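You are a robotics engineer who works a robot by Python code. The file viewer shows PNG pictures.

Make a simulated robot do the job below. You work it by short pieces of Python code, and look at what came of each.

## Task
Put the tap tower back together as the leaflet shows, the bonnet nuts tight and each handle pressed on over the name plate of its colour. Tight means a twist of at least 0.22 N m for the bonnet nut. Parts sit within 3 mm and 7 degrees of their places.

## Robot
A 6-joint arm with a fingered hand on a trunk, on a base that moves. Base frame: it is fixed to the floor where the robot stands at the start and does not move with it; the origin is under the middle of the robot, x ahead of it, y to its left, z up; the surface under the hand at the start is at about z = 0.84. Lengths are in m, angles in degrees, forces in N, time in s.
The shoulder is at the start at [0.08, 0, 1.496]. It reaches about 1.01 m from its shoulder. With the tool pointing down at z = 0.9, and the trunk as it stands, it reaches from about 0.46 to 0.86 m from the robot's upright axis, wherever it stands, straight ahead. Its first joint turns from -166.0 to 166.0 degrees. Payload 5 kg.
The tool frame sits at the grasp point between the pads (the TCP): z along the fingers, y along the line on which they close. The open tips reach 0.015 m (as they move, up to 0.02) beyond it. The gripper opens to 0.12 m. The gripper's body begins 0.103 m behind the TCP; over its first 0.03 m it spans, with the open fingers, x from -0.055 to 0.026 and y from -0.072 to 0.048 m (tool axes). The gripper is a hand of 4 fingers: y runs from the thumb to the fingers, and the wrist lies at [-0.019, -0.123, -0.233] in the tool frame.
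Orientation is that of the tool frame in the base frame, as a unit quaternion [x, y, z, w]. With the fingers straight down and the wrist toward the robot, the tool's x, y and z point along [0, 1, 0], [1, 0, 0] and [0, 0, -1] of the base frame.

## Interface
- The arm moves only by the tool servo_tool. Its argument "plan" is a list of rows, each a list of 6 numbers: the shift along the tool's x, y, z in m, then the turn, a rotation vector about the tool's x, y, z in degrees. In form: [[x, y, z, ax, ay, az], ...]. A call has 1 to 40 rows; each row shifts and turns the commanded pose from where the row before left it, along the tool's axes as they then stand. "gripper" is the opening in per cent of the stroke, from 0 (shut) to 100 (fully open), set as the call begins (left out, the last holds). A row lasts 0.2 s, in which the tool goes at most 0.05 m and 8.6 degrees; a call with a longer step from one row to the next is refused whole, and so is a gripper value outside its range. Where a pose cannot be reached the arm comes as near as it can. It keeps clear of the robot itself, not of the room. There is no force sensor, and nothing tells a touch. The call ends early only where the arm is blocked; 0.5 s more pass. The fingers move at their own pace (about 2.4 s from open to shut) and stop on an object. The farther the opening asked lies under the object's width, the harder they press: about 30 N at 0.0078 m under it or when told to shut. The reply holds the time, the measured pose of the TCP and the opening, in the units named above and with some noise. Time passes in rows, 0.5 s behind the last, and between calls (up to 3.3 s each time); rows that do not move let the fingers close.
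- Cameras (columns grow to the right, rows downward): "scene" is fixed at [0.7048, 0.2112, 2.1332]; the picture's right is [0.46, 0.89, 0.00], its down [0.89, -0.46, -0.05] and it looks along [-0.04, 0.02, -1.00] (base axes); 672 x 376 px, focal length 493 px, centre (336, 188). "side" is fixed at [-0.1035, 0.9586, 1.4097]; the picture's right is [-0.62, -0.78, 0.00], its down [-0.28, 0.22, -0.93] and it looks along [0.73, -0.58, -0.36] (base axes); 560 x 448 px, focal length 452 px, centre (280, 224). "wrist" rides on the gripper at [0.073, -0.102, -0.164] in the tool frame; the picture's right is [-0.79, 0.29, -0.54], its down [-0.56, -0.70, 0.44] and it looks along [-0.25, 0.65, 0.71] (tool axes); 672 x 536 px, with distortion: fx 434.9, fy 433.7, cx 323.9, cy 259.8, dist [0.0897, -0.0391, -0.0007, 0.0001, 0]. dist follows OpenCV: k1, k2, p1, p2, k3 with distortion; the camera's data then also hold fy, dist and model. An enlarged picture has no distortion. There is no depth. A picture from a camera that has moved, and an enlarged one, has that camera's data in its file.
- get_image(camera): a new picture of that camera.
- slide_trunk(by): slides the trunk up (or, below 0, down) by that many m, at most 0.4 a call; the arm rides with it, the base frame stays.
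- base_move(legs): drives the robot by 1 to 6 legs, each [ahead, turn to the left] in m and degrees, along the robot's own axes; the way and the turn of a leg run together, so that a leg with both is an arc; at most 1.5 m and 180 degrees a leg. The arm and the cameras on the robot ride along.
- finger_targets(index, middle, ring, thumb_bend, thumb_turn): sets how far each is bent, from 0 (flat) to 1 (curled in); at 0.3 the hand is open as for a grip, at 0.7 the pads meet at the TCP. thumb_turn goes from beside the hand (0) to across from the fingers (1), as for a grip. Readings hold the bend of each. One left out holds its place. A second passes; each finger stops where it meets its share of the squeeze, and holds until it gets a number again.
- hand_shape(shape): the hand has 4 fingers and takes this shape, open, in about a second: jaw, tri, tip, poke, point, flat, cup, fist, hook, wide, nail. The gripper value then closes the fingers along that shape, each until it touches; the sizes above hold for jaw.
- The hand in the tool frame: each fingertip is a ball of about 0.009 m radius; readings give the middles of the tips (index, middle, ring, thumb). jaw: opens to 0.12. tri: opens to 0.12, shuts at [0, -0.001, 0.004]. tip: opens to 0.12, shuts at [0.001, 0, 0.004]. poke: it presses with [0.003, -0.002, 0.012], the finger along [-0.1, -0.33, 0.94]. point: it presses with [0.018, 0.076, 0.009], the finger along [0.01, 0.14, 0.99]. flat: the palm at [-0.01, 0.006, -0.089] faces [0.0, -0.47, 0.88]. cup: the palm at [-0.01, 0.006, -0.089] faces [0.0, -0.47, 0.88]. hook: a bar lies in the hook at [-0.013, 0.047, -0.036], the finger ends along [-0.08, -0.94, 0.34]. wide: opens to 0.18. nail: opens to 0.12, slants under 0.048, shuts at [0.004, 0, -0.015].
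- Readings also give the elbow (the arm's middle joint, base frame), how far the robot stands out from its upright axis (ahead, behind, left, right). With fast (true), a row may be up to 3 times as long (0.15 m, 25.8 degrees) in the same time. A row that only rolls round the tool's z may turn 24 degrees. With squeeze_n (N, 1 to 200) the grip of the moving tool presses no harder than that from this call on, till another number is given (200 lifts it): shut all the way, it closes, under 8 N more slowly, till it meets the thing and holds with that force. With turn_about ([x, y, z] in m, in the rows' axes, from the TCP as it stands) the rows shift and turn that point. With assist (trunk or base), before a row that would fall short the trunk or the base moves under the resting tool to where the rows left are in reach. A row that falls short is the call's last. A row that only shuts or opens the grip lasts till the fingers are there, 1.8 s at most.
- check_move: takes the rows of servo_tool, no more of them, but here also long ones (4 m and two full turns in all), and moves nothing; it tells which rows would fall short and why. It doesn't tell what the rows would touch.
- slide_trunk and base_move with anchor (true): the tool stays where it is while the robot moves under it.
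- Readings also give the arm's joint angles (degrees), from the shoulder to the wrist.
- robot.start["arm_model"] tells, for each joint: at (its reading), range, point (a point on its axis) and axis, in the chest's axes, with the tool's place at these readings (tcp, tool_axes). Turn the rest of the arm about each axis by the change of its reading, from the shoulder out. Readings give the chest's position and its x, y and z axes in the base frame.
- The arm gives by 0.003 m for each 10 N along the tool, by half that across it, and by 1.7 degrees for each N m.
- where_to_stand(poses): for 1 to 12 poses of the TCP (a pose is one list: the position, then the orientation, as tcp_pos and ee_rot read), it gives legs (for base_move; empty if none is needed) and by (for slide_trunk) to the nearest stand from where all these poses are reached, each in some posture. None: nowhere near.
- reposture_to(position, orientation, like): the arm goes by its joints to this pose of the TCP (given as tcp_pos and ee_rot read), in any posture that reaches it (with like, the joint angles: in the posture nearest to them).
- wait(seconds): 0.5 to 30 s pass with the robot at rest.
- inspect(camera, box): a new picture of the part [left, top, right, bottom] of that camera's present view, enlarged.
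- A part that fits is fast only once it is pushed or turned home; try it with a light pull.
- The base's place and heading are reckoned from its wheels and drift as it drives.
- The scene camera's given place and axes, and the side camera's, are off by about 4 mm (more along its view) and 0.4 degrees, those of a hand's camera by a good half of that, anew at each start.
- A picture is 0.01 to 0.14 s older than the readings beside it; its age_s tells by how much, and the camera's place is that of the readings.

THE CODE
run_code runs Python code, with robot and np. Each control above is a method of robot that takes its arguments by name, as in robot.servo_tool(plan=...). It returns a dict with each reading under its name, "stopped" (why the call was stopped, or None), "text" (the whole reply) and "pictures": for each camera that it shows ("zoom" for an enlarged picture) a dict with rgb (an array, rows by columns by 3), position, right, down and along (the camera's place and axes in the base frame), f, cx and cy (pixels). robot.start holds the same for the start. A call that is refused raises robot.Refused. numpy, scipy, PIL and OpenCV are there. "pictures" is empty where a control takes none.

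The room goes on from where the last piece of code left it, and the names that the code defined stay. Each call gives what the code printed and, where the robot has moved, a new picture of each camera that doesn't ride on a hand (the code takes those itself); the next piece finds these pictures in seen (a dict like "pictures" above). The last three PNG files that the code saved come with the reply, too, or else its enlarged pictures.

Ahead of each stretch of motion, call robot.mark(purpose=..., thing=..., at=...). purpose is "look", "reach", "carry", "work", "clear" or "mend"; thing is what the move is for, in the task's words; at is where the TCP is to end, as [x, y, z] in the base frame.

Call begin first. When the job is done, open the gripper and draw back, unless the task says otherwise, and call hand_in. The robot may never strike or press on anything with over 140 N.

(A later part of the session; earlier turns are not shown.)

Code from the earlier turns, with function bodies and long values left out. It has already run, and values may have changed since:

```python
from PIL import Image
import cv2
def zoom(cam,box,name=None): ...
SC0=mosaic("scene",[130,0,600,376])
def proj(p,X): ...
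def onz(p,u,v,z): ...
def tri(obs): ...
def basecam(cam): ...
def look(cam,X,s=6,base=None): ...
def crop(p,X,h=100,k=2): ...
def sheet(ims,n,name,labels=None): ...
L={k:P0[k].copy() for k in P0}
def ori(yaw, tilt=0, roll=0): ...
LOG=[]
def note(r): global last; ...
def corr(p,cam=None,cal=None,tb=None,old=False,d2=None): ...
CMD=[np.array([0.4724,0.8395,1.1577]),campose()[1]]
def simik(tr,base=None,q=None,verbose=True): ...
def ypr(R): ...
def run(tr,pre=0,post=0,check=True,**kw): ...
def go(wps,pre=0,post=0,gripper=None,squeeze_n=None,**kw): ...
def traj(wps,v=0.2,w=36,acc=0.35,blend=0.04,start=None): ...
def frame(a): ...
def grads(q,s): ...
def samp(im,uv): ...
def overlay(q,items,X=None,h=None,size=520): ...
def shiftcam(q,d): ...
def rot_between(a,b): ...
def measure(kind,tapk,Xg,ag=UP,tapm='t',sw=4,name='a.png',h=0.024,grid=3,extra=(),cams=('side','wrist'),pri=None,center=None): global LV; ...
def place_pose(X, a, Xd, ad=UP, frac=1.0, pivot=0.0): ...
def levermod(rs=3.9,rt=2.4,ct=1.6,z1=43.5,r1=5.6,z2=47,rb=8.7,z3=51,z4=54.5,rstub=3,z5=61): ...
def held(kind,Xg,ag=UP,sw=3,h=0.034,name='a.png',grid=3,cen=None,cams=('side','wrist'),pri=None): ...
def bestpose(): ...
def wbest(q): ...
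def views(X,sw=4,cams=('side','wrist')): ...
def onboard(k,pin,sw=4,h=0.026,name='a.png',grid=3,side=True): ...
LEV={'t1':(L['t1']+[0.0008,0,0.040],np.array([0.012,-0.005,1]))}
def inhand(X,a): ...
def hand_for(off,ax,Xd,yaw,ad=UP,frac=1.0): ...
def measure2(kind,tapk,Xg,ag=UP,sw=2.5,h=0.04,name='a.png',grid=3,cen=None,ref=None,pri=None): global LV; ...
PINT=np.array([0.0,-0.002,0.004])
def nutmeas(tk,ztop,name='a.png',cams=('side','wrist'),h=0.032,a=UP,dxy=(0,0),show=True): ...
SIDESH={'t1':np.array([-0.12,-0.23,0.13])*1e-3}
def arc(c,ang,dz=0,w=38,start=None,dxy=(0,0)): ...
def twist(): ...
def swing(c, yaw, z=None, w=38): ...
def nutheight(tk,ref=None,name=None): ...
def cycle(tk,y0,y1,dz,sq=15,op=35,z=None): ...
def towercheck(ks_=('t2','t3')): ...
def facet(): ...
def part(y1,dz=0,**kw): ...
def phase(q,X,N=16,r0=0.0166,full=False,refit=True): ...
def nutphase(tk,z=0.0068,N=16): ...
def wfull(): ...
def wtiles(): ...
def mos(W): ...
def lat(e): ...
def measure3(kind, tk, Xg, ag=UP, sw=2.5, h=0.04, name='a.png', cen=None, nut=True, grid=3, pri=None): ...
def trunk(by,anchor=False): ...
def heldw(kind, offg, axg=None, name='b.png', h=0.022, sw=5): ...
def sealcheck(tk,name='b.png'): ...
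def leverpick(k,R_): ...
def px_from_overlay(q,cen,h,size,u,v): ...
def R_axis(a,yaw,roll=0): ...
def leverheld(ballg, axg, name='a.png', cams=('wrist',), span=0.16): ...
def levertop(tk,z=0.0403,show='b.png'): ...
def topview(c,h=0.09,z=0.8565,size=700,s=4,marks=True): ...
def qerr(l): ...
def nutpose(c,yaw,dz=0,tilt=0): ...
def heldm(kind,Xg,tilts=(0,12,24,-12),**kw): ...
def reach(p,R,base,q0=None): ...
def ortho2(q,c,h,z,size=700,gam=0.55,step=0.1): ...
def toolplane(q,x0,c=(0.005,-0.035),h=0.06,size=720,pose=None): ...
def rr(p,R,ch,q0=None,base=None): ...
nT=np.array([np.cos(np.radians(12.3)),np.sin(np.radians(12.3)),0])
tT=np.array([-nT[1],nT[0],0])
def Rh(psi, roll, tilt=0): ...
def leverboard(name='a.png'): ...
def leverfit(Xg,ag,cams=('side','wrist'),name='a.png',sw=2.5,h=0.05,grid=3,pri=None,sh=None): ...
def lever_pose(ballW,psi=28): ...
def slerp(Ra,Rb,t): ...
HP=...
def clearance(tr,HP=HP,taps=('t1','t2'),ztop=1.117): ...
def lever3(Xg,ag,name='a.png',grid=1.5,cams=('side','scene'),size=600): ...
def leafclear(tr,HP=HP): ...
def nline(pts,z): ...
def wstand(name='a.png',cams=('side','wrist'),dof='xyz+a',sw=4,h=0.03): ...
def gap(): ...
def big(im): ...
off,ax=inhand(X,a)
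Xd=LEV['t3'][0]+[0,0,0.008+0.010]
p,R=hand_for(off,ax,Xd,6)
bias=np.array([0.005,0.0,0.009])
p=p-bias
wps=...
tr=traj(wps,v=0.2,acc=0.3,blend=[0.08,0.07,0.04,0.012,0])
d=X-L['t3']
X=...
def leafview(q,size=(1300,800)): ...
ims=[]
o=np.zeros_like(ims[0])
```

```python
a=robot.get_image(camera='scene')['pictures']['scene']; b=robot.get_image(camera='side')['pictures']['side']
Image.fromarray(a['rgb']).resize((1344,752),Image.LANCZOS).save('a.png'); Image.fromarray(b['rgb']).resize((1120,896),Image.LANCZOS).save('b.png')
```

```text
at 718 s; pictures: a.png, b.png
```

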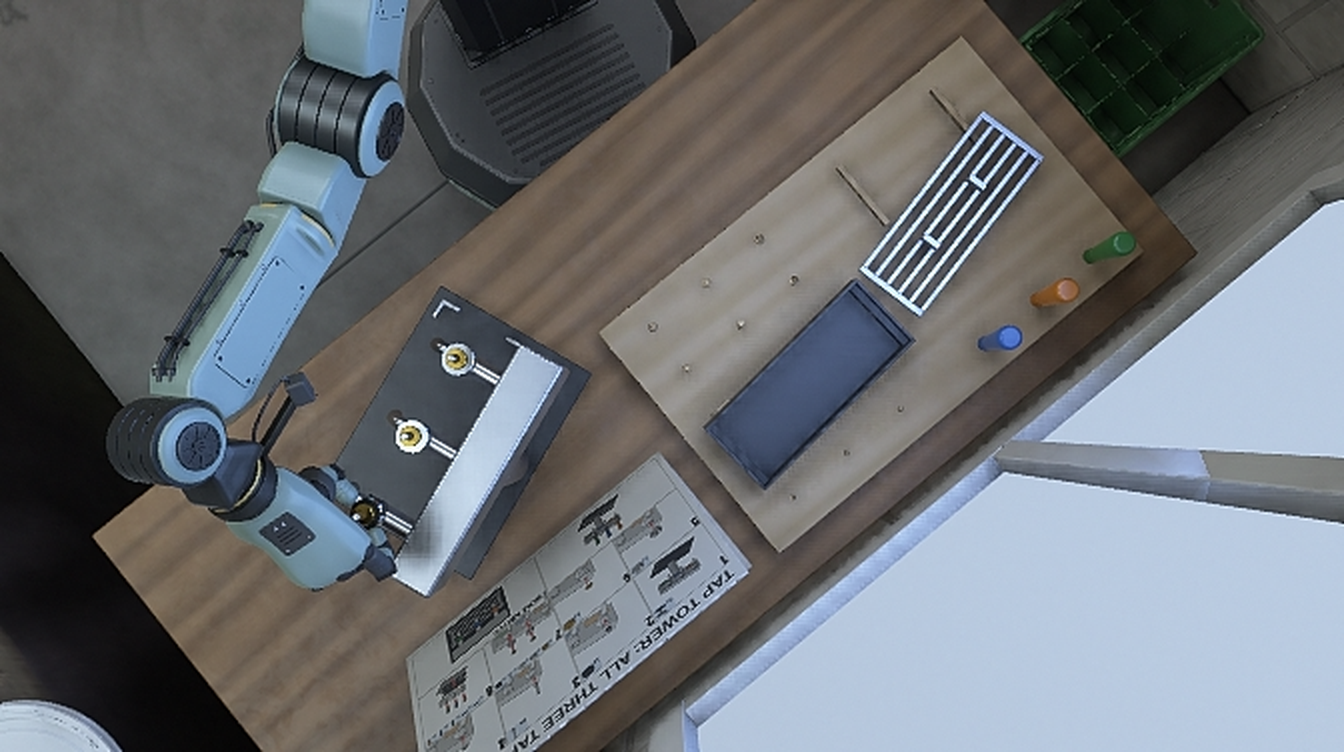

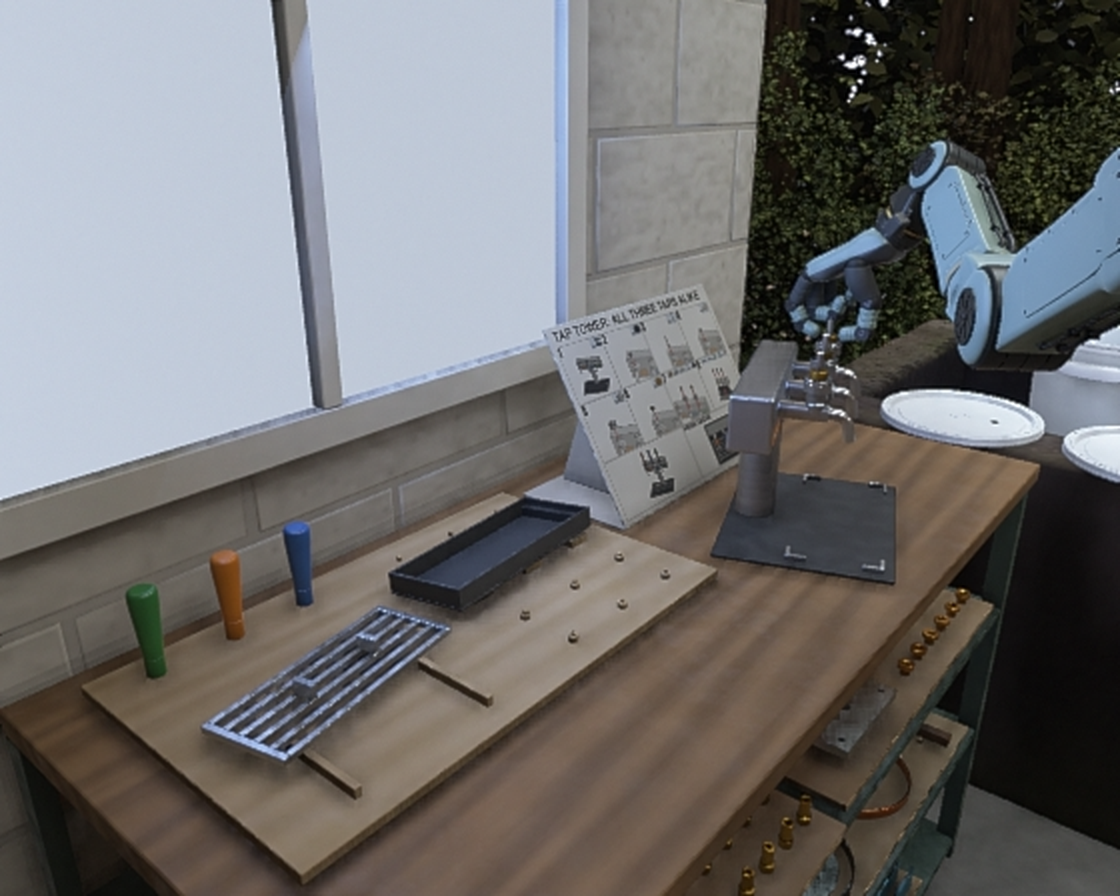

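```python
z1=zoom('scene',[196,280,308,343]); z2=zoom('scene',[196,313,308,376])
sheet([np.rot90(z1['rgb'],2).copy(),np.rot90(z2['rgb'],2).copy()],1,'a.png')
z3=zoom('side',[345,215,465,311]); z4=zoom('side',[185,228,305,324]); z5=zoom('side',[95,285,235,397]); z6=zoom('side',[300,170,393,245])
sheet([(255*(z['rgb']/255.)**0.7).astype(np.uint8) for z in (z3,z4,z5,z6)],2,'b.png')
sheet([topview(np.array([0.55,-0.06]),h=0.2,z=0.853,size=800,s=2),topview(np.array([0.74,0.40]),h=0.17,z=0.89,size=800,s=2.5)],2,'c.png')
```

```text
at 718 s; pictures: a.png, b.png, c.png
```

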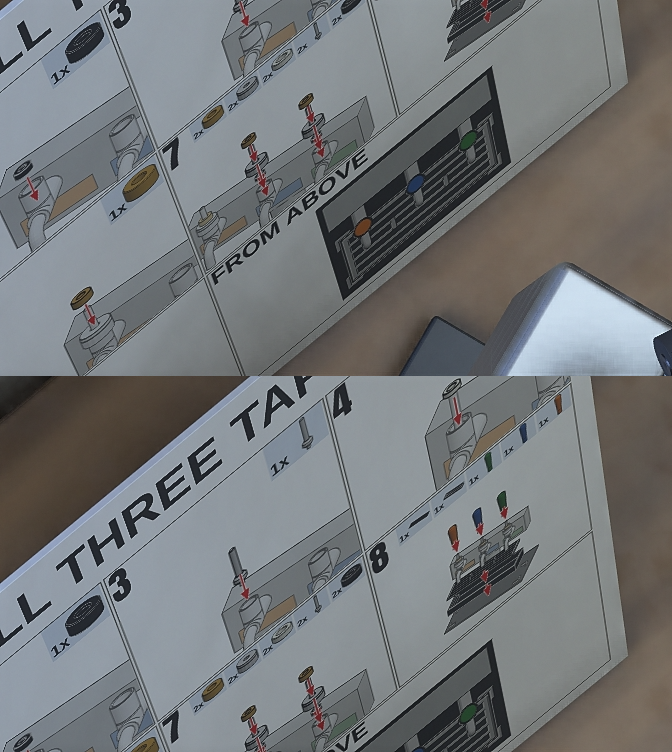

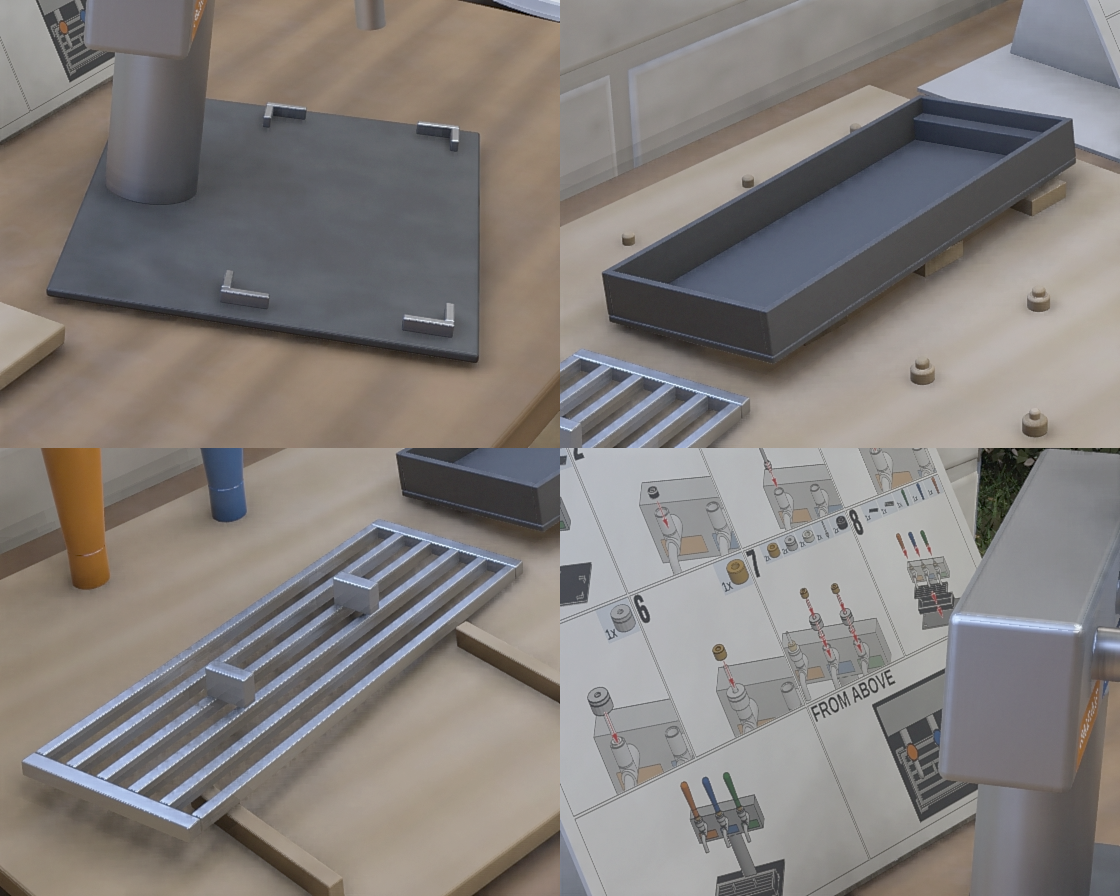

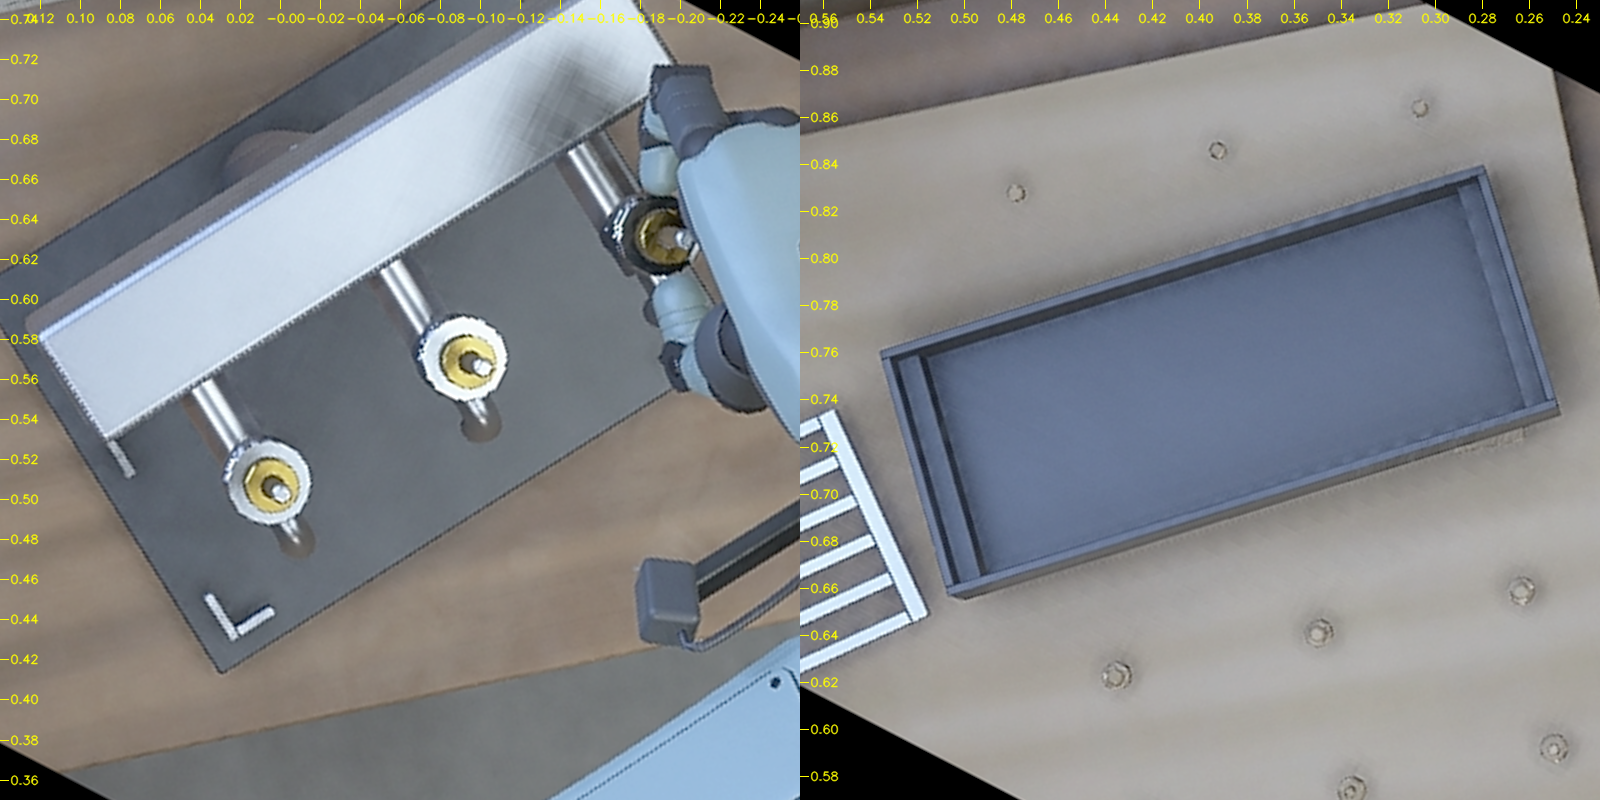

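```python
def gam(im,g=0.6): return (255*(im/255.)**g).astype(np.uint8)
def grid(q,X,h=0.03,size=400,g=0.6):
    hp=h*q['f']/((np.array(X)-q['position'])@q['along']); c=crop(q,np.array(X),hp,size/2/hp); c['rgb']=gam(c['rgb'],g)[:size,:size].copy(); return c
uT=np.array([np.cos(np.radians(-57.6)),np.sin(np.radians(-57.6)),0]); vT=np.array([-uT[1],uT[0],0])
c0=np.array([0.555,-0.063,0.852])
BR={k:c0+su*0.13*uT+sv*0.05*vT for k,su,sv in [('fl',-1,-1),('bl',-1,1),('fr',1,-1),('br',1,1)]}
BV={k:grid(corr(look('side',BR[k],s=6)),BR[k],0.035) for k in BR}
BV['fl_s']=grid(corr(look('scene',BR['fl'],s=6)),BR['fl'],0.035); BV['bl_s']=grid(corr(look('scene',BR['bl'],s=6)),BR['bl'],0.035)
sheet(list(BV.values()),3,'a.png',list(BV))
TCs={'nl':[0.655,0.505,0.899],'nr':[0.733,0.247,0.899],'fr':[0.839,0.279,0.883],'fl':[0.761,0.537,0.883]}
TV={}
for cam in ('scene','side'):
    for k in TCs: TV[cam+k]=grid(corr(look(cam,np.array(TCs[k]),s=6)),TCs[k],0.035)
sheet(list(TV.values()),4,'b.png',list(TV))
```

```text
at 718 s; pictures: a.png, b.png
```

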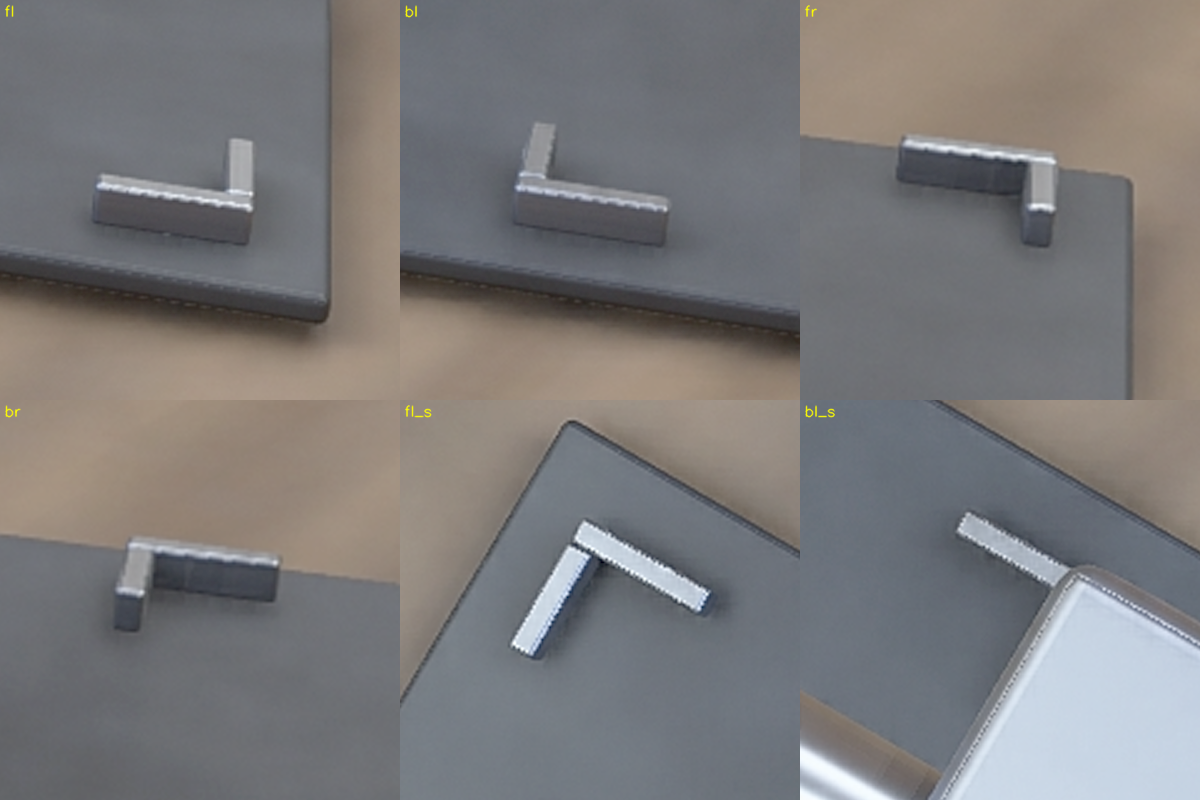

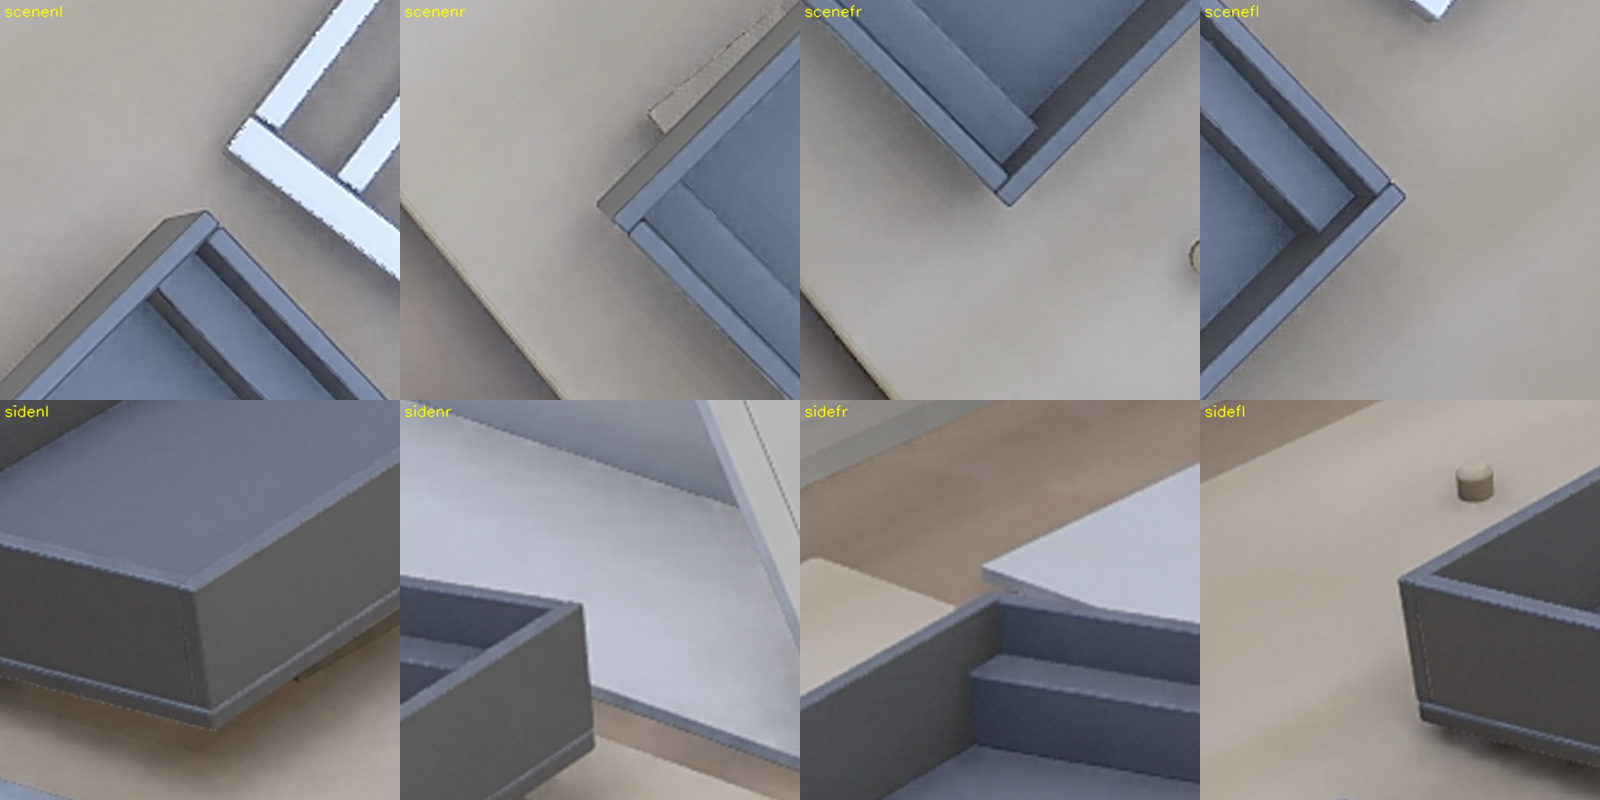

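```python
pk={'nl':((206,211),(194,192)),'nr':((213,218),(182,204)),'fr':((211,206),(198,193)),'fl':((205,197),(198,180))}
TP={}
for k,(a,b) in pk.items():
    X,r=tri([(TV['scene'+k],*a),(TV['side'+k],*b)]); TP[k]=X; print(k,X.round(4),np.round(r,4))
for k,a,b in [('nl',(166,219),(214,330)),('nr',(197,203),(195,348))]:
    X,r=tri([(TV['scene'+k],*a),(TV['side'+k],*b)]); TP[k+'b']=X; print(k,'b',X.round(4),np.round(r,4),np.linalg.norm(X-TP[k]))
for a,b in [('nl','nr'),('fl','fr'),('nl','fl'),('nr','fr')]: print(a,b,np.linalg.norm(TP[a]-TP[b]).round(4))
for nm,o in [('fl top',[(BV['fl'],252,207),(BV['fl_s'],184,120)]),('fl larm',[(BV['fl'],96,186),(BV['fl_s'],312,194)]),('fl farm',[(BV['fl'],253,141),(BV['fl_s'],111,245)]),('bl arm',[(BV['bl'],269,207),(BV['bl_s'],168,112)]),('plate',[(BV['fl'],329,300),(BV['fl_s'],168,19)])]:
    X,r=tri(o); print(nm,X.round(4),np.round(r,4))
for zt in (0.855,0.8565):
  print(zt)
  for k,u,v in [('fl',252,207),('bl',116,187),('fr',256,155),('br',129,138)]: print(k,onz(BV[k],u,v,zt).round(4))
for k,u,v in [('fl',249,244),('bl',114,222)]: print(k,'bot',onz(BV[k],u,v,0.8485).round(4))
print('taps side reproj'); print(SIDESH)
```

```text
nl [0.6572 0.5049 0.8996] [0. 0.]
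nr [0.7369 0.2477 0.897 ] [0.0001 0.0001]
fr [0.8402 0.2795 0.8842] [0.0008 0.0008]
fl [0.7608 0.5371 0.887 ] [0.0001 0.0001]
nl b [0.654  0.5041 0.8729] [0.0001 0.0001] 0.02687849245303068
nr b [0.7338 0.2471 0.87  ] [0. 0.] 0.027215692623605594
nl nr 0.2693
fl fr 0.2695
nl fl 0.1092
nr fr 0.1088
fl top [0.4306 0.0247 0.8577] [0. 0.]
fl larm [0.4523 0.0385 0.8572] [0. 0.]
fl farm [0.4442 0.0035 0.8577] [0. 0.]
bl arm [0.5119 0.0761 0.858 ] [0.0003 0.0003]
plate [0.4116 0.0291 0.8494] [0.0001 0.0001]
0.855
fl [0.4331 0.0202 0.855 ]
bl [0.5364 0.0859 0.855 ]
fr [ 0.5839 -0.2182  0.855 ]
br [ 0.6878 -0.1531  0.855 ]
0.8565
fl [0.4317 0.0227 0.8565]
bl [0.5346 0.0883 0.8565]
fr [ 0.5821 -0.215   0.8565]
br [ 0.6857 -0.15    0.8565]
fl bot [0.4321 0.0212 0.8485]
bl bot [0.5358 0.0863 0.8485]
taps side reproj
{'t1': array([-0.0001, -0.0002,  0.0001]), 't2': array([-0.0002, -0.0003,  0.0001]), 't3': array([-0.0002, -0.0003,  0.0001])}
at 718 s; pictures: none, as the robot has not moved
```

```python
B4={k:onz(BV[k],u,v,0.8576) for k,u,v in [('fl',252,207),('bl',116,187),('fr',256,155),('br',129,138)]}
print({k:v.round(4) for k,v in B4.items()}, np.mean(list(B4.values()),0).round(4))
print(HP.shape); print(HP.round(3)[:60])
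print(last.keys()); print(last['text'])
seenf={}
for r in LOG:
    t=r.get('text','')
    import re
    m=re.search(r'shape[^,;.]*',t)
    key=(m.group(0) if m else None)
    seenf.setdefault(key,[]).append(r)
print({k:len(v) for k,v in seenf.items()})
GV={}
GC={'g1':L['gr1'],'g2':L['gr2'],'g3':L['gr3'],'g4':L['gr4']}
gc=np.mean(list(GC.values()),0); gu=(L['gr4']-L['gr1']); gu/=np.linalg.norm(gu)
GC['ta']=gc-0.047*gu+[0,0,0.008]; GC['tb']=gc+0.047*gu+[0,0,0.008]
for cam in ('scene','side'):
    for k in GC: GV[cam+k]=grid(corr(look(cam,np.array(GC[k]),s=6)),GC[k],0.03,g=0.9)
sheet([GV[c+k] for c in ('scene','side') for k in ('g1','g2','g3','g4')],4,'a.png',[c+k for c in ('scene','side') for k in ('g1','g2','g3','g4')])
SPX=np.array([0.504,0.018,1.0])
for cam in ('scene','side'): GV[cam+'sp']=grid(corr(look(cam,SPX,s=6)),SPX,0.04,g=0.8)
sheet([GV[c+k] for c in ('scene','side') for k in ('ta','tb','sp')],3,'b.png')
```

```text
{'fl': array([0.4306, 0.0246, 0.8576]), 'bl': array([0.5334, 0.09  , 0.8576]), 'fr': array([ 0.5807, -0.2127,  0.8576]), 'br': array([ 0.6841, -0.1478,  0.8576])} [ 0.5572 -0.0615  0.8576]
(70, 3)
[[-0.06  -0.075 -0.15 ]
 [-0.06  -0.075 -0.11 ]
 [-0.06  -0.075 -0.07 ]
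 [-0.06  -0.03  -0.15 ]
 [-0.06  -0.03  -0.11 ]
 [-0.06  -0.03  -0.07 ]
 [-0.06   0.02  -0.15 ]
 [-0.06   0.02  -0.11 ]
 [-0.06   0.02  -0.07 ]
 [-0.06   0.06  -0.15 ]
 [-0.06   0.06  -0.11 ]
 [-0.06   0.06  -0.07 ]
 [-0.02  -0.075 -0.15 ]
 [-0.02  -0.075 -0.11 ]
 [-0.02  -0.075 -0.07 ]
 [-0.02  -0.03  -0.15 ]
 [-0.02  -0.03  -0.11 ]
 [-0.02  -0.03  -0.07 ]
 [-0.02   0.02  -0.15 ]
 [-0.02   0.02  -0.11 ]
 [-0.02   0.02  -0.07 ]
 [-0.02   0.06  -0.15 ]
 [-0.02   0.06  -0.11 ]
 [-0.02   0.06  -0.07 ]
 [ 0.029 -0.075 -0.15 ]
 [ 0.029 -0.075 -0.11 ]
 [ 0.029 -0.075 -0.07 ]
 [ 0.029 -0.03  -0.15 ]
 [ 0.029 -0.03  -0.11 ]
 [ 0.029 -0.03  -0.07 ]
 [ 0.029  0.02  -0.15 ]
 [ 0.029  0.02  -0.11 ]
 [ 0.029  0.02  -0.07 ]
 [ 0.029  0.06  -0.15 ]
 [ 0.029  0.06  -0.11 ]
 [ 0.029  0.06  -0.07 ]
 [-0.045 -0.01  -0.03 ]
 [-0.045 -0.01  -0.05 ]
 [-0.045  0.02  -0.03 ]
 [-0.045  0.02  -0.05 ]
 [-0.045  0.045 -0.03 ]
 [-0.045  0.045 -0.05 ]
 [-0.02  -0.01  -0.03 ]
 [-0.02  -0.01  -0.05 ]
 [-0.02   0.02  -0.03 ]
 [-0.02   0.02  -0.05 ]
 [-0.02   0.045 -0.03 ]
 [-0.02   0.045 -0.05 ]
 [-0.01  -0.055 -0.005]
 [-0.01  -0.055 -0.03 ]
 [-0.01  -0.03  -0.005]
 [-0.01  -0.03  -0.03 ]
 [-0.01   0.    -0.005]
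 [-0.01   0.    -0.03 ]
 [-0.01   0.03  -0.005]
 [-0.01   0.03  -0.03 ]
 [-0.01   0.06  -0.005]
 [-0.01   0.06  -0.03 ]
 [ 0.015 -0.055 -0.005]
 [ 0.015 -0.055 -0.03 ]]
dict_keys(['stopped', 'text', 't', 'tcp_pos', 'ee_rot', 'grip_width', 'shape', 'bend', 'fingertips', 'joint angles', 'elbow', "joints allow a turn about the tool's z of", 'trunk travel left (down, up)', 'robot x, y, heading', 'stands out', 'chest position', 'chest axes', 'pictures'])
t: 718.3
tcp_pos: [0.6475, -0.12, 1.0799]
ee_rot: [0.669, 0.743, 0.011, -0.023]
grip_width: 0.0315
shape: nail
bend: [0.71, 0.93, 0.96, 0.48, 1.0]
fingertips: [[0.0032, 0.0251, -0.0138], [-0.0108, -0.0038, -0.0556], [-0.0329, -0.0076, -0.0657], [0.0031, -0.0259, -0.0164]]
joint angles: [46.5, 55.0, 0.0, 59.9, 29.3, -92.2, -43.9]
elbow: [0.3074, 0.0682, 1.2052]
joints allow a turn about the tool's z of: [130.0, -30.0]
trunk travel left (down, up): [-0.687, 0.153]
robot x, y, heading: [-0.0227, 0.3204, 0.7]
stands out: [0.739, 0.296, 0.338, 0.552]
chest position: [-0.0227, 0.3235, 1.4077]
chest axes: [[0.9999, 0.011, -0.0001], [-0.011, 0.9999, 0.0002], [0.0001, -0.0002, 1.0]]
{'shape: jaw\nbend: [0': 2, 'shape: nail\nbend: [0': 149, 'shape: tip\nbend: [0': 17, 'shape: tri\nbend: [0': 104}
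at 718 s; pictures: a.png, b.png
```

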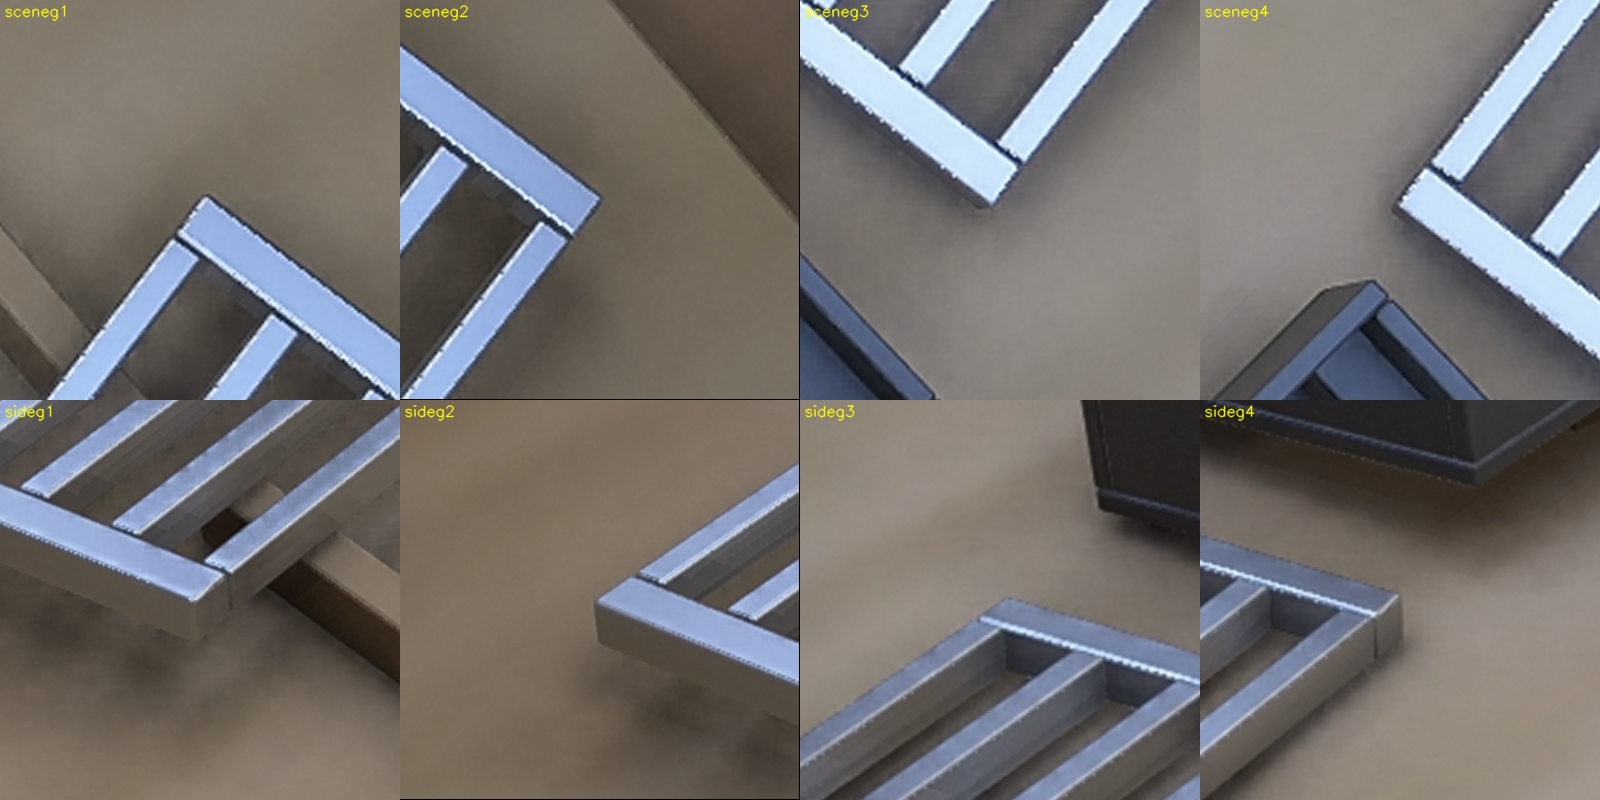

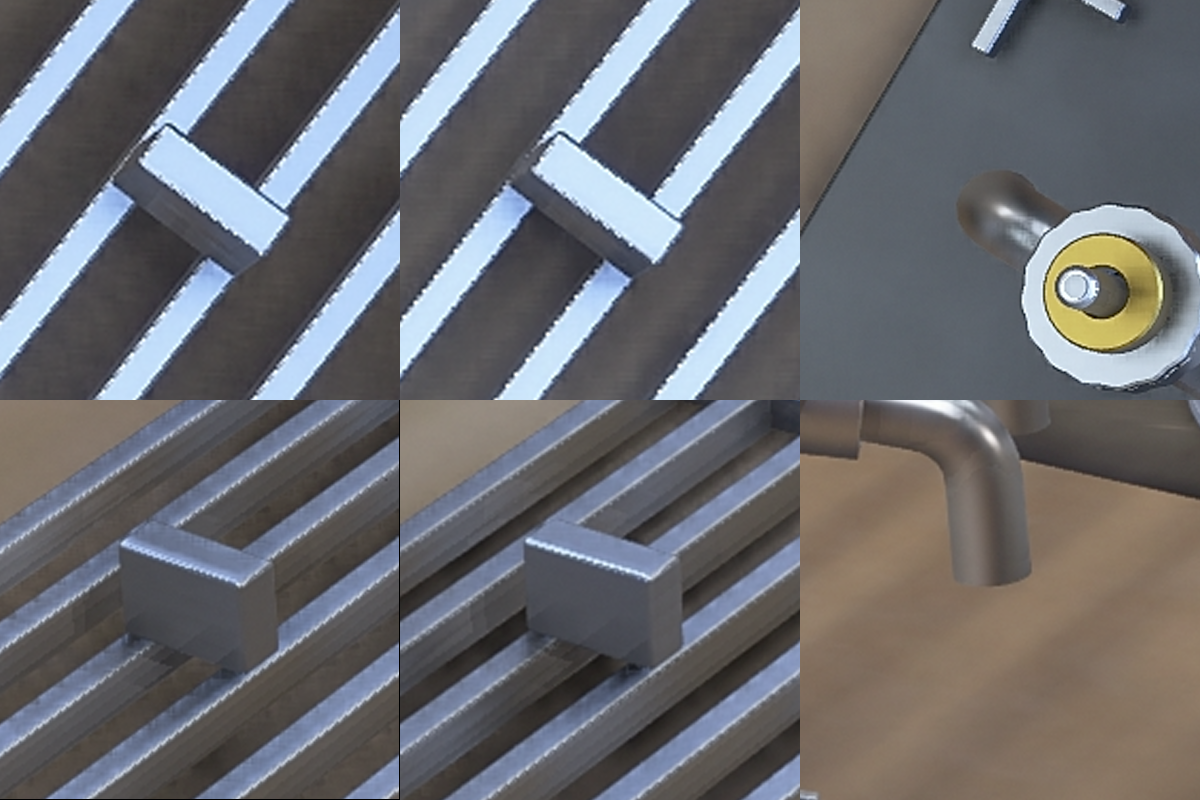

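```python
GP={}
for k,a,b in [('g1',(206,195),(193,202)),('g2',(201,199),(194,202)),('g3',(192,206),(207,197)),('g4',(198,207),(199,193))]:
    X,r=tri([(GV['scene'+k],*a),(GV['side'+k],*b)]); GP[k]=X; print(k,X.round(4),np.round(r,4))
for nm,k,a,b in [('ta near-left','ta',(166,122),(243,190)),('ta far-left','ta',(291,214),(119,146)),('ta near-right','ta',(137,160),(274,160)),('tb near-left','tb',(160,129),(248,183)),('tb far-left','tb',(284,224),(124,142)),('tb near-right','tb',(129,168),(281,153))]:
    X,r=tri([(GV['scene'+k],*a),(GV['side'+k],*b)]); GP[nm]=X; print(nm,X.round(4),np.round(r,4))
X,r=tri([(GV['scenesp'],198,209),(GV['sidesp'],192,176)]); print('spout end',X.round(4),r)
for a,b in [('g1','g4'),('g2','g3'),('g1','g2'),('g4','g3'),('ta near-left','ta far-left'),('ta near-left','ta near-right'),('ta near-left','tb near-right')]: print(a,b,np.linalg.norm(GP[a]-GP[b]).round(4))
for sh in ('tri','tip','jaw'):
    seenw=set()
    for r in LOG:
        if r.get('shape')==sh:
            w=round(r['grip_width']/0.006)
            if w not in seenw: seenw.add(w); print(sh,r['grip_width'],r['bend'],r['fingertips'])
print(HP[60:])
```

```text
g1 [0.5394 0.7573 0.8779] [0.0001 0.0001]
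g2 [0.6287 0.7982 0.878 ] [0.0003 0.0003]
g3 [0.7367 0.5631 0.8645] [0.0001 0.0001]
g4 [0.6478 0.522  0.8642] [0.0002 0.0002]
ta near-left [0.6061 0.7008 0.8894] [0.0001 0.0001]
ta far-left [0.6271 0.7108 0.8898] [0.0001 0.0001]
ta near-right [0.6093 0.6942 0.8899] [0.0001 0.0001]
tb near-left [0.6457 0.615  0.8844] [0.0002 0.0002]
tb far-left [0.6669 0.6245 0.8847] [0.0001 0.0001]
tb near-right [0.6488 0.6078 0.8852] [0.0001 0.0001]
spout end [0.5064 0.0177 1.0044] [0.00021330822264720335, 0.00021330822264702478]
g1 g4 0.2595
g2 g3 0.2592
g1 g2 0.0983
g4 g3 0.0979
ta near-left ta far-left 0.0232
ta near-left ta near-right 0.0073
ta near-left tb near-right 0.1024
tri 0.1123 [0.31, 0.33, 0.95, 0.29, 0.98] [[0.01, 0.0678, 0.0045], [-0.012, 0.0641, 0.0049], [-0.0333, -0.009, -0.0653], [0.0019, -0.0684, 0.0025]]
tri 0.0514 [0.53, 0.53, 0.95, 0.52, 1.0] [[0.0113, 0.035, 0.0051], [-0.0109, 0.0348, 0.0041], [-0.0332, -0.009, -0.0656], [-0.0006, -0.0339, 0.0031]]
tri 0.038 [0.59, 0.59, 0.95, 0.56, 1.0] [[0.0106, 0.0265, 0.0052], [-0.0109, 0.0245, 0.0043], [-0.0332, -0.009, -0.0656], [0.0002, -0.0297, 0.0031]]
tri 0.0249 [0.62, 0.64, 1.0, 0.6, 1.0] [[0.0126, 0.0206, 0.0055], [-0.0126, 0.0182, 0.0043], [-0.0331, -0.008, -0.0738], [0.0, -0.025, 0.0031]]
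tri 0.0272 [0.63, 0.64, 1.0, 0.59, 1.0] [[0.0117, 0.0204, 0.004], [-0.0112, 0.0192, 0.0045], [-0.0322, -0.0046, -0.0768], [-0.0006, -0.0247, 0.0028]]
tri 0.0436 [0.56, 0.56, 0.95, 0.55, 1.0] [[0.0118, 0.0297, 0.0045], [-0.0108, 0.03, 0.0036], [-0.0334, -0.0084, -0.0649], [-0.0003, -0.0311, 0.003]]
tri 0.0204 [0.62, 0.65, 1.0, 0.59, 1.0] [[0.0133, 0.0185, 0.0056], [-0.0119, 0.0169, 0.004], [-0.0342, -0.0055, -0.0783], [-0.0019, -0.0244, 0.0028]]
tri 0.0108 [0.7, 0.69, 1.0, 0.73, 0.95] [[0.0106, 0.0096, 0.0032], [-0.0108, 0.0125, 0.0033], [-0.0335, -0.0057, -0.0778], [0.0164, 0.0029, -0.0059]]
tri 0.0453 [0.55, 0.55, 0.95, 0.54, 1.0] [[0.0104, 0.0308, 0.0048], [-0.0118, 0.0304, 0.0044], [-0.033, -0.0083, -0.0664], [0.0001, -0.0316, 0.0029]]
tip 0.1137 [0.3, 0.93, 0.95, 0.35, 0.98] [[0.0002, 0.0684, 0.0037], [-0.0118, -0.0034, -0.0545], [-0.0333, -0.0083, -0.0642], [0.0004, -0.0685, 0.0031]]
tip 0.0289 [0.61, 0.93, 0.95, 0.61, 1.0] [[0.0008, 0.0215, 0.005], [-0.0111, -0.0039, -0.0546], [-0.0331, -0.008, -0.0662], [-0.0003, -0.0237, 0.0034]]
tip 0.0152 [0.64, 0.93, 0.95, 0.66, 1.0] [[0.0028, 0.0169, 0.005], [-0.0111, -0.0039, -0.0546], [-0.0331, -0.008, -0.0662], [-0.0001, -0.0159, 0.004]]
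tip 0.0 [0.67, 0.93, 0.95, 0.7, 1.0] [[0.0025, 0.008, 0.0059], [-0.0108, -0.0044, -0.0556], [-0.0331, -0.008, -0.0662], [0.0003, -0.0075, 0.0038]]
tip 0.0137 [0.64, 0.93, 0.95, 0.65, 1.0] [[0.0024, 0.0158, 0.0043], [-0.0119, -0.0052, -0.055], [-0.0328, -0.0081, -0.065], [-0.0001, -0.017, 0.0026]]
tip 0.0438 [0.55, 0.93, 0.95, 0.55, 1.0] [[0.0005, 0.03, 0.005], [-0.0116, -0.0046, -0.0557], [-0.0333, -0.0088, -0.0649], [0.0001, -0.0338, 0.0041]]
jaw 0.1199 [0.3, 0.3, 0.3, 0.3, 0.97] [[0.0079, 0.0683, 0.0042], [-0.0146, 0.0688, 0.0051], [-0.0356, 0.069, 0.0002], [-0.0001, -0.069, 0.0025]]
[[ 0.015 -0.03  -0.005]
 [ 0.015 -0.03  -0.03 ]
 [ 0.015  0.    -0.005]
 [ 0.015  0.    -0.03 ]
 [ 0.015  0.03  -0.005]
 [ 0.015  0.03  -0.03 ]
 [ 0.015  0.06  -0.005]
 [ 0.015  0.06  -0.03 ]
 [ 0.073 -0.102 -0.164]
 [-0.04   0.    -0.01 ]]
at 718 s; pictures: none, as the robot has not moved
```

```python
def boxpose(P):
    # rim corners nl,nr,fr,fl -> centre of rim, axes (u: left->right, v: near->far, w up)
    u=(P['nr']-P['nl'])+(P['fr']-P['fl']); u/=np.linalg.norm(u); v=(P['fl']-P['nl'])+(P['fr']-P['nr']); v-=u*(v@u); v/=np.linalg.norm(v)
    return np.mean([P[k] for k in ('nl','nr','fr','fl')],0),np.c_[u,v,np.cross(u,v)]
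Tc,TR=boxpose(TP); print(Tc,TR.round(3), np.degrees(np.arctan2(TR[1,1],TR[0,1])), np.degrees(np.arcsin(TR[2,1])),np.degrees(np.arcsin(TR[2,0])))
TGOAL=np.array([0.5572,-0.0615,0.8494+0.027]); TYAW=32.35
uT=np.array([np.sin(np.radians(TYAW)),-np.cos(np.radians(TYAW)),0]); vT=np.array([-uT[1],uT[0],0])
Wg=Tc+TR@np.array([0,-0.0525,-0.0105]); Rg=ori(17.2,3,0.5)
print(ypr(Rg),Rg.round(3),Wg)
bias=np.array([0.0025,0.001,0.010])
Pg=Wg-Rg@PINT-bias
Ph=Pg+[0,0,0.055]
tr=traj([(CMD[0]+[0,0,0.062],CMD[1]),(np.array([0.665,0.10,1.134]),ori(10,4,1)),(np.array([0.685,0.31,1.07]),ori(16,3,0.5)),(Ph,Rg)],v=0.22,blend=[0.012,0.08,0.06,0])
simik(tr); print(clearance(tr,taps=('t1','t2'))); print(leafclear(tr)); print([np.round(p,3).tolist() for p,R in tr[:6]])
for ch in (1.30,1.35,1.408,1.45):
    Wp=TGOAL-0.0525*vT-[0,0,0.0105]
    print(ch,[rr(Wp,ori(TYAW,t,0),ch) for t in (5,12,20)], rr(Pg,Rg,ch))
```

```text
[0.7488 0.3923 0.8919] [[ 0.295  0.949  0.114]
 [-0.955  0.294  0.025]
 [-0.01  -0.116  0.993]] 17.243948768476457 -6.6725240850151515 -0.5798099504930486
[17.2  3.   0.5] [[-0.296  0.954  0.047]
 [ 0.955  0.295  0.024]
 [ 0.009  0.052 -0.999]] [0.6978 0.3766 0.8876]
rows 18 ikerr 0.1 maxdq 9 limit margin 11 min elbow z 1.05 sv 0.101 q_end [  2.  23.  93.  12. -78. -16.]
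[55, 69, 66, 30, 20, 36, 61, 74, 89, 102, 127, 159, 191, 217, 223, 237, 245, 249]
[203, 214, 227, 217, 206, 195, 184, 170, 156, 139, 130, 134, 135, 133, 134, 138, 144, 146]
[[0.643, -0.121, 1.079], [0.643, -0.121, 1.101], [0.643, -0.113, 1.132], [0.648, -0.071, 1.133], [0.652, -0.029, 1.133], [0.656, 0.014, 1.133]]
1.3 [([56, 38, 73, 44, -104, -74], 0.123, 1.0), ([59, 37, 71, 51, -102, -76], 0.118, 1.0), ([61, 37, 67, 58, -100, -80], 0.111, 1.0)] ([2, 26, 98, 12, -85, -15], 0.171, 0.95)
1.35 [([56, 37, 67, 43, -99, -80], 0.113, 1.05), ([59, 36, 64, 50, -97, -82], 0.107, 1.04), ([61, 36, 60, 57, -96, -86], 0.097, 1.04)] ([2, 23, 93, 12, -78, -16], 0.161, 0.99)
1.408 [([56, 36, 58, 42, -92, -86], 0.096, 1.1), ([59, 36, 54, 49, -91, -90], 0.087, 1.1), ([61, 37, 48, 57, -90, -95], 0.074, 1.11)] ([2, 21, 87, 13, -70, -18], 0.147, 1.04)
1.45 [([56, 37, 49, 42, -86, -91], 0.078, 1.15), ([59, 38, 44, 49, -85, -96], 0.067, 1.15), ([61, 41, 35, 57, -84, -104], 0.047, 1.17)] ([2, 20, 81, 13, -63, -20], 0.136, 1.08)
at 718 s; pictures: none, as the robot has not moved
```

```python
robot.mark(purpose='reach',thing='drip tray',at=Wg.round(4).tolist())
tr=traj([(CMD[0]+[0,0,0.068],CMD[1]),(np.array([0.668,0.10,1.138]),ori(10,4,1)),(np.array([0.687,0.31,1.07]),ori(16,3,0.5)),(Ph,Rg)],v=0.22,blend=[0.012,0.08,0.06,0])
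run(tr); note(robot.hand_shape(shape='tri')); print(last['fingertips'])
p,R=bestpose(); print(p-CMD[0],ypr(R))
W=wbest(basecam('wrist')); im=gam(W['rgb'],0.7).copy()
print({k:v for k,v in W.items() if k!='rgb'})
q=wbest(look('wrist',Wg,s=1.3)); im=gam(q['rgb'],0.7).copy()
def drawbox(im,q,c,R,hx,hy,col=(255,0,0),z=0):
    P=[c+R@np.array([a*hx,b*hy,z]) for a,b in [(-1,-1),(1,-1),(1,1),(-1,1)]]
    for i in range(4):
        pts=np.array([P[i]+(P[(i+1)%4]-P[i])*t for t in np.linspace(0,1,60)])
        ok=((pts-q['position'])@q['along'])>0.02
        for u in proj(q,pts[ok]):
            if abs(u[0])<5000 and abs(u[1])<5000: cv2.circle(im,(int(u[0]*16-8),int(u[1]*16-8)),16,col,-1,cv2.LINE_AA,4)
    return im
drawbox(im,q,Tc,TR,0.1347,0.0545); Image.fromarray(im).save('a.png')
Image.fromarray(topview(np.array([0.557,-0.061]),h=0.19,z=0.8576,size=900,s=2)).save('b.png')
```

```text
rows 18 ikerr 0.1 maxdq 9 limit margin 11 min elbow z 1.05 sv 0.101 q_end [  2.  23.  93.  12. -78. -16.]
t 722.3 cmd [0.697  0.3761 0.9367] [17.2  3.   0.5] | read-cmd [ 4.   1.4 11.7] cam-cmd [ 3.5  1.5 11. ] [-0.07  0.11  0.01] fk-cmd [ 3.2  1.3 12.1] chest 1.4077
  grip 0.0315 tips [0.0032, 0.0251, -0.0138] [0.0031, -0.0259, -0.0164] stopped None
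[[0.0107, 0.0682, 0.0039], [-0.0108, 0.0609, 0.0054], [-0.0329, -0.0076, -0.0657], [0.0014, -0.0677, 0.0032]]
[0.0037 0.0012 0.0119] [17.1705  2.995   0.4379]
{'position': array([0.5678, 0.4149, 1.1098]), 'right': array([ 0.4823, -0.6808,  0.5513]), 'down': array([-0.4823, -0.7317, -0.4816]), 'along': array([ 0.7313, -0.0336, -0.6812]), 'f': 434.9, 'cx': 323.9, 'cy': 259.8, 'fy': 433.7, 'dist': array([ 0.0897, -0.0391, -0.0007,  0.0001,  0.    ]), 'model': 'radial', 'age_s': 0.036, 'cam': 'wrist'}
at 723 s; pictures: scene, side, a.png, b.png
```

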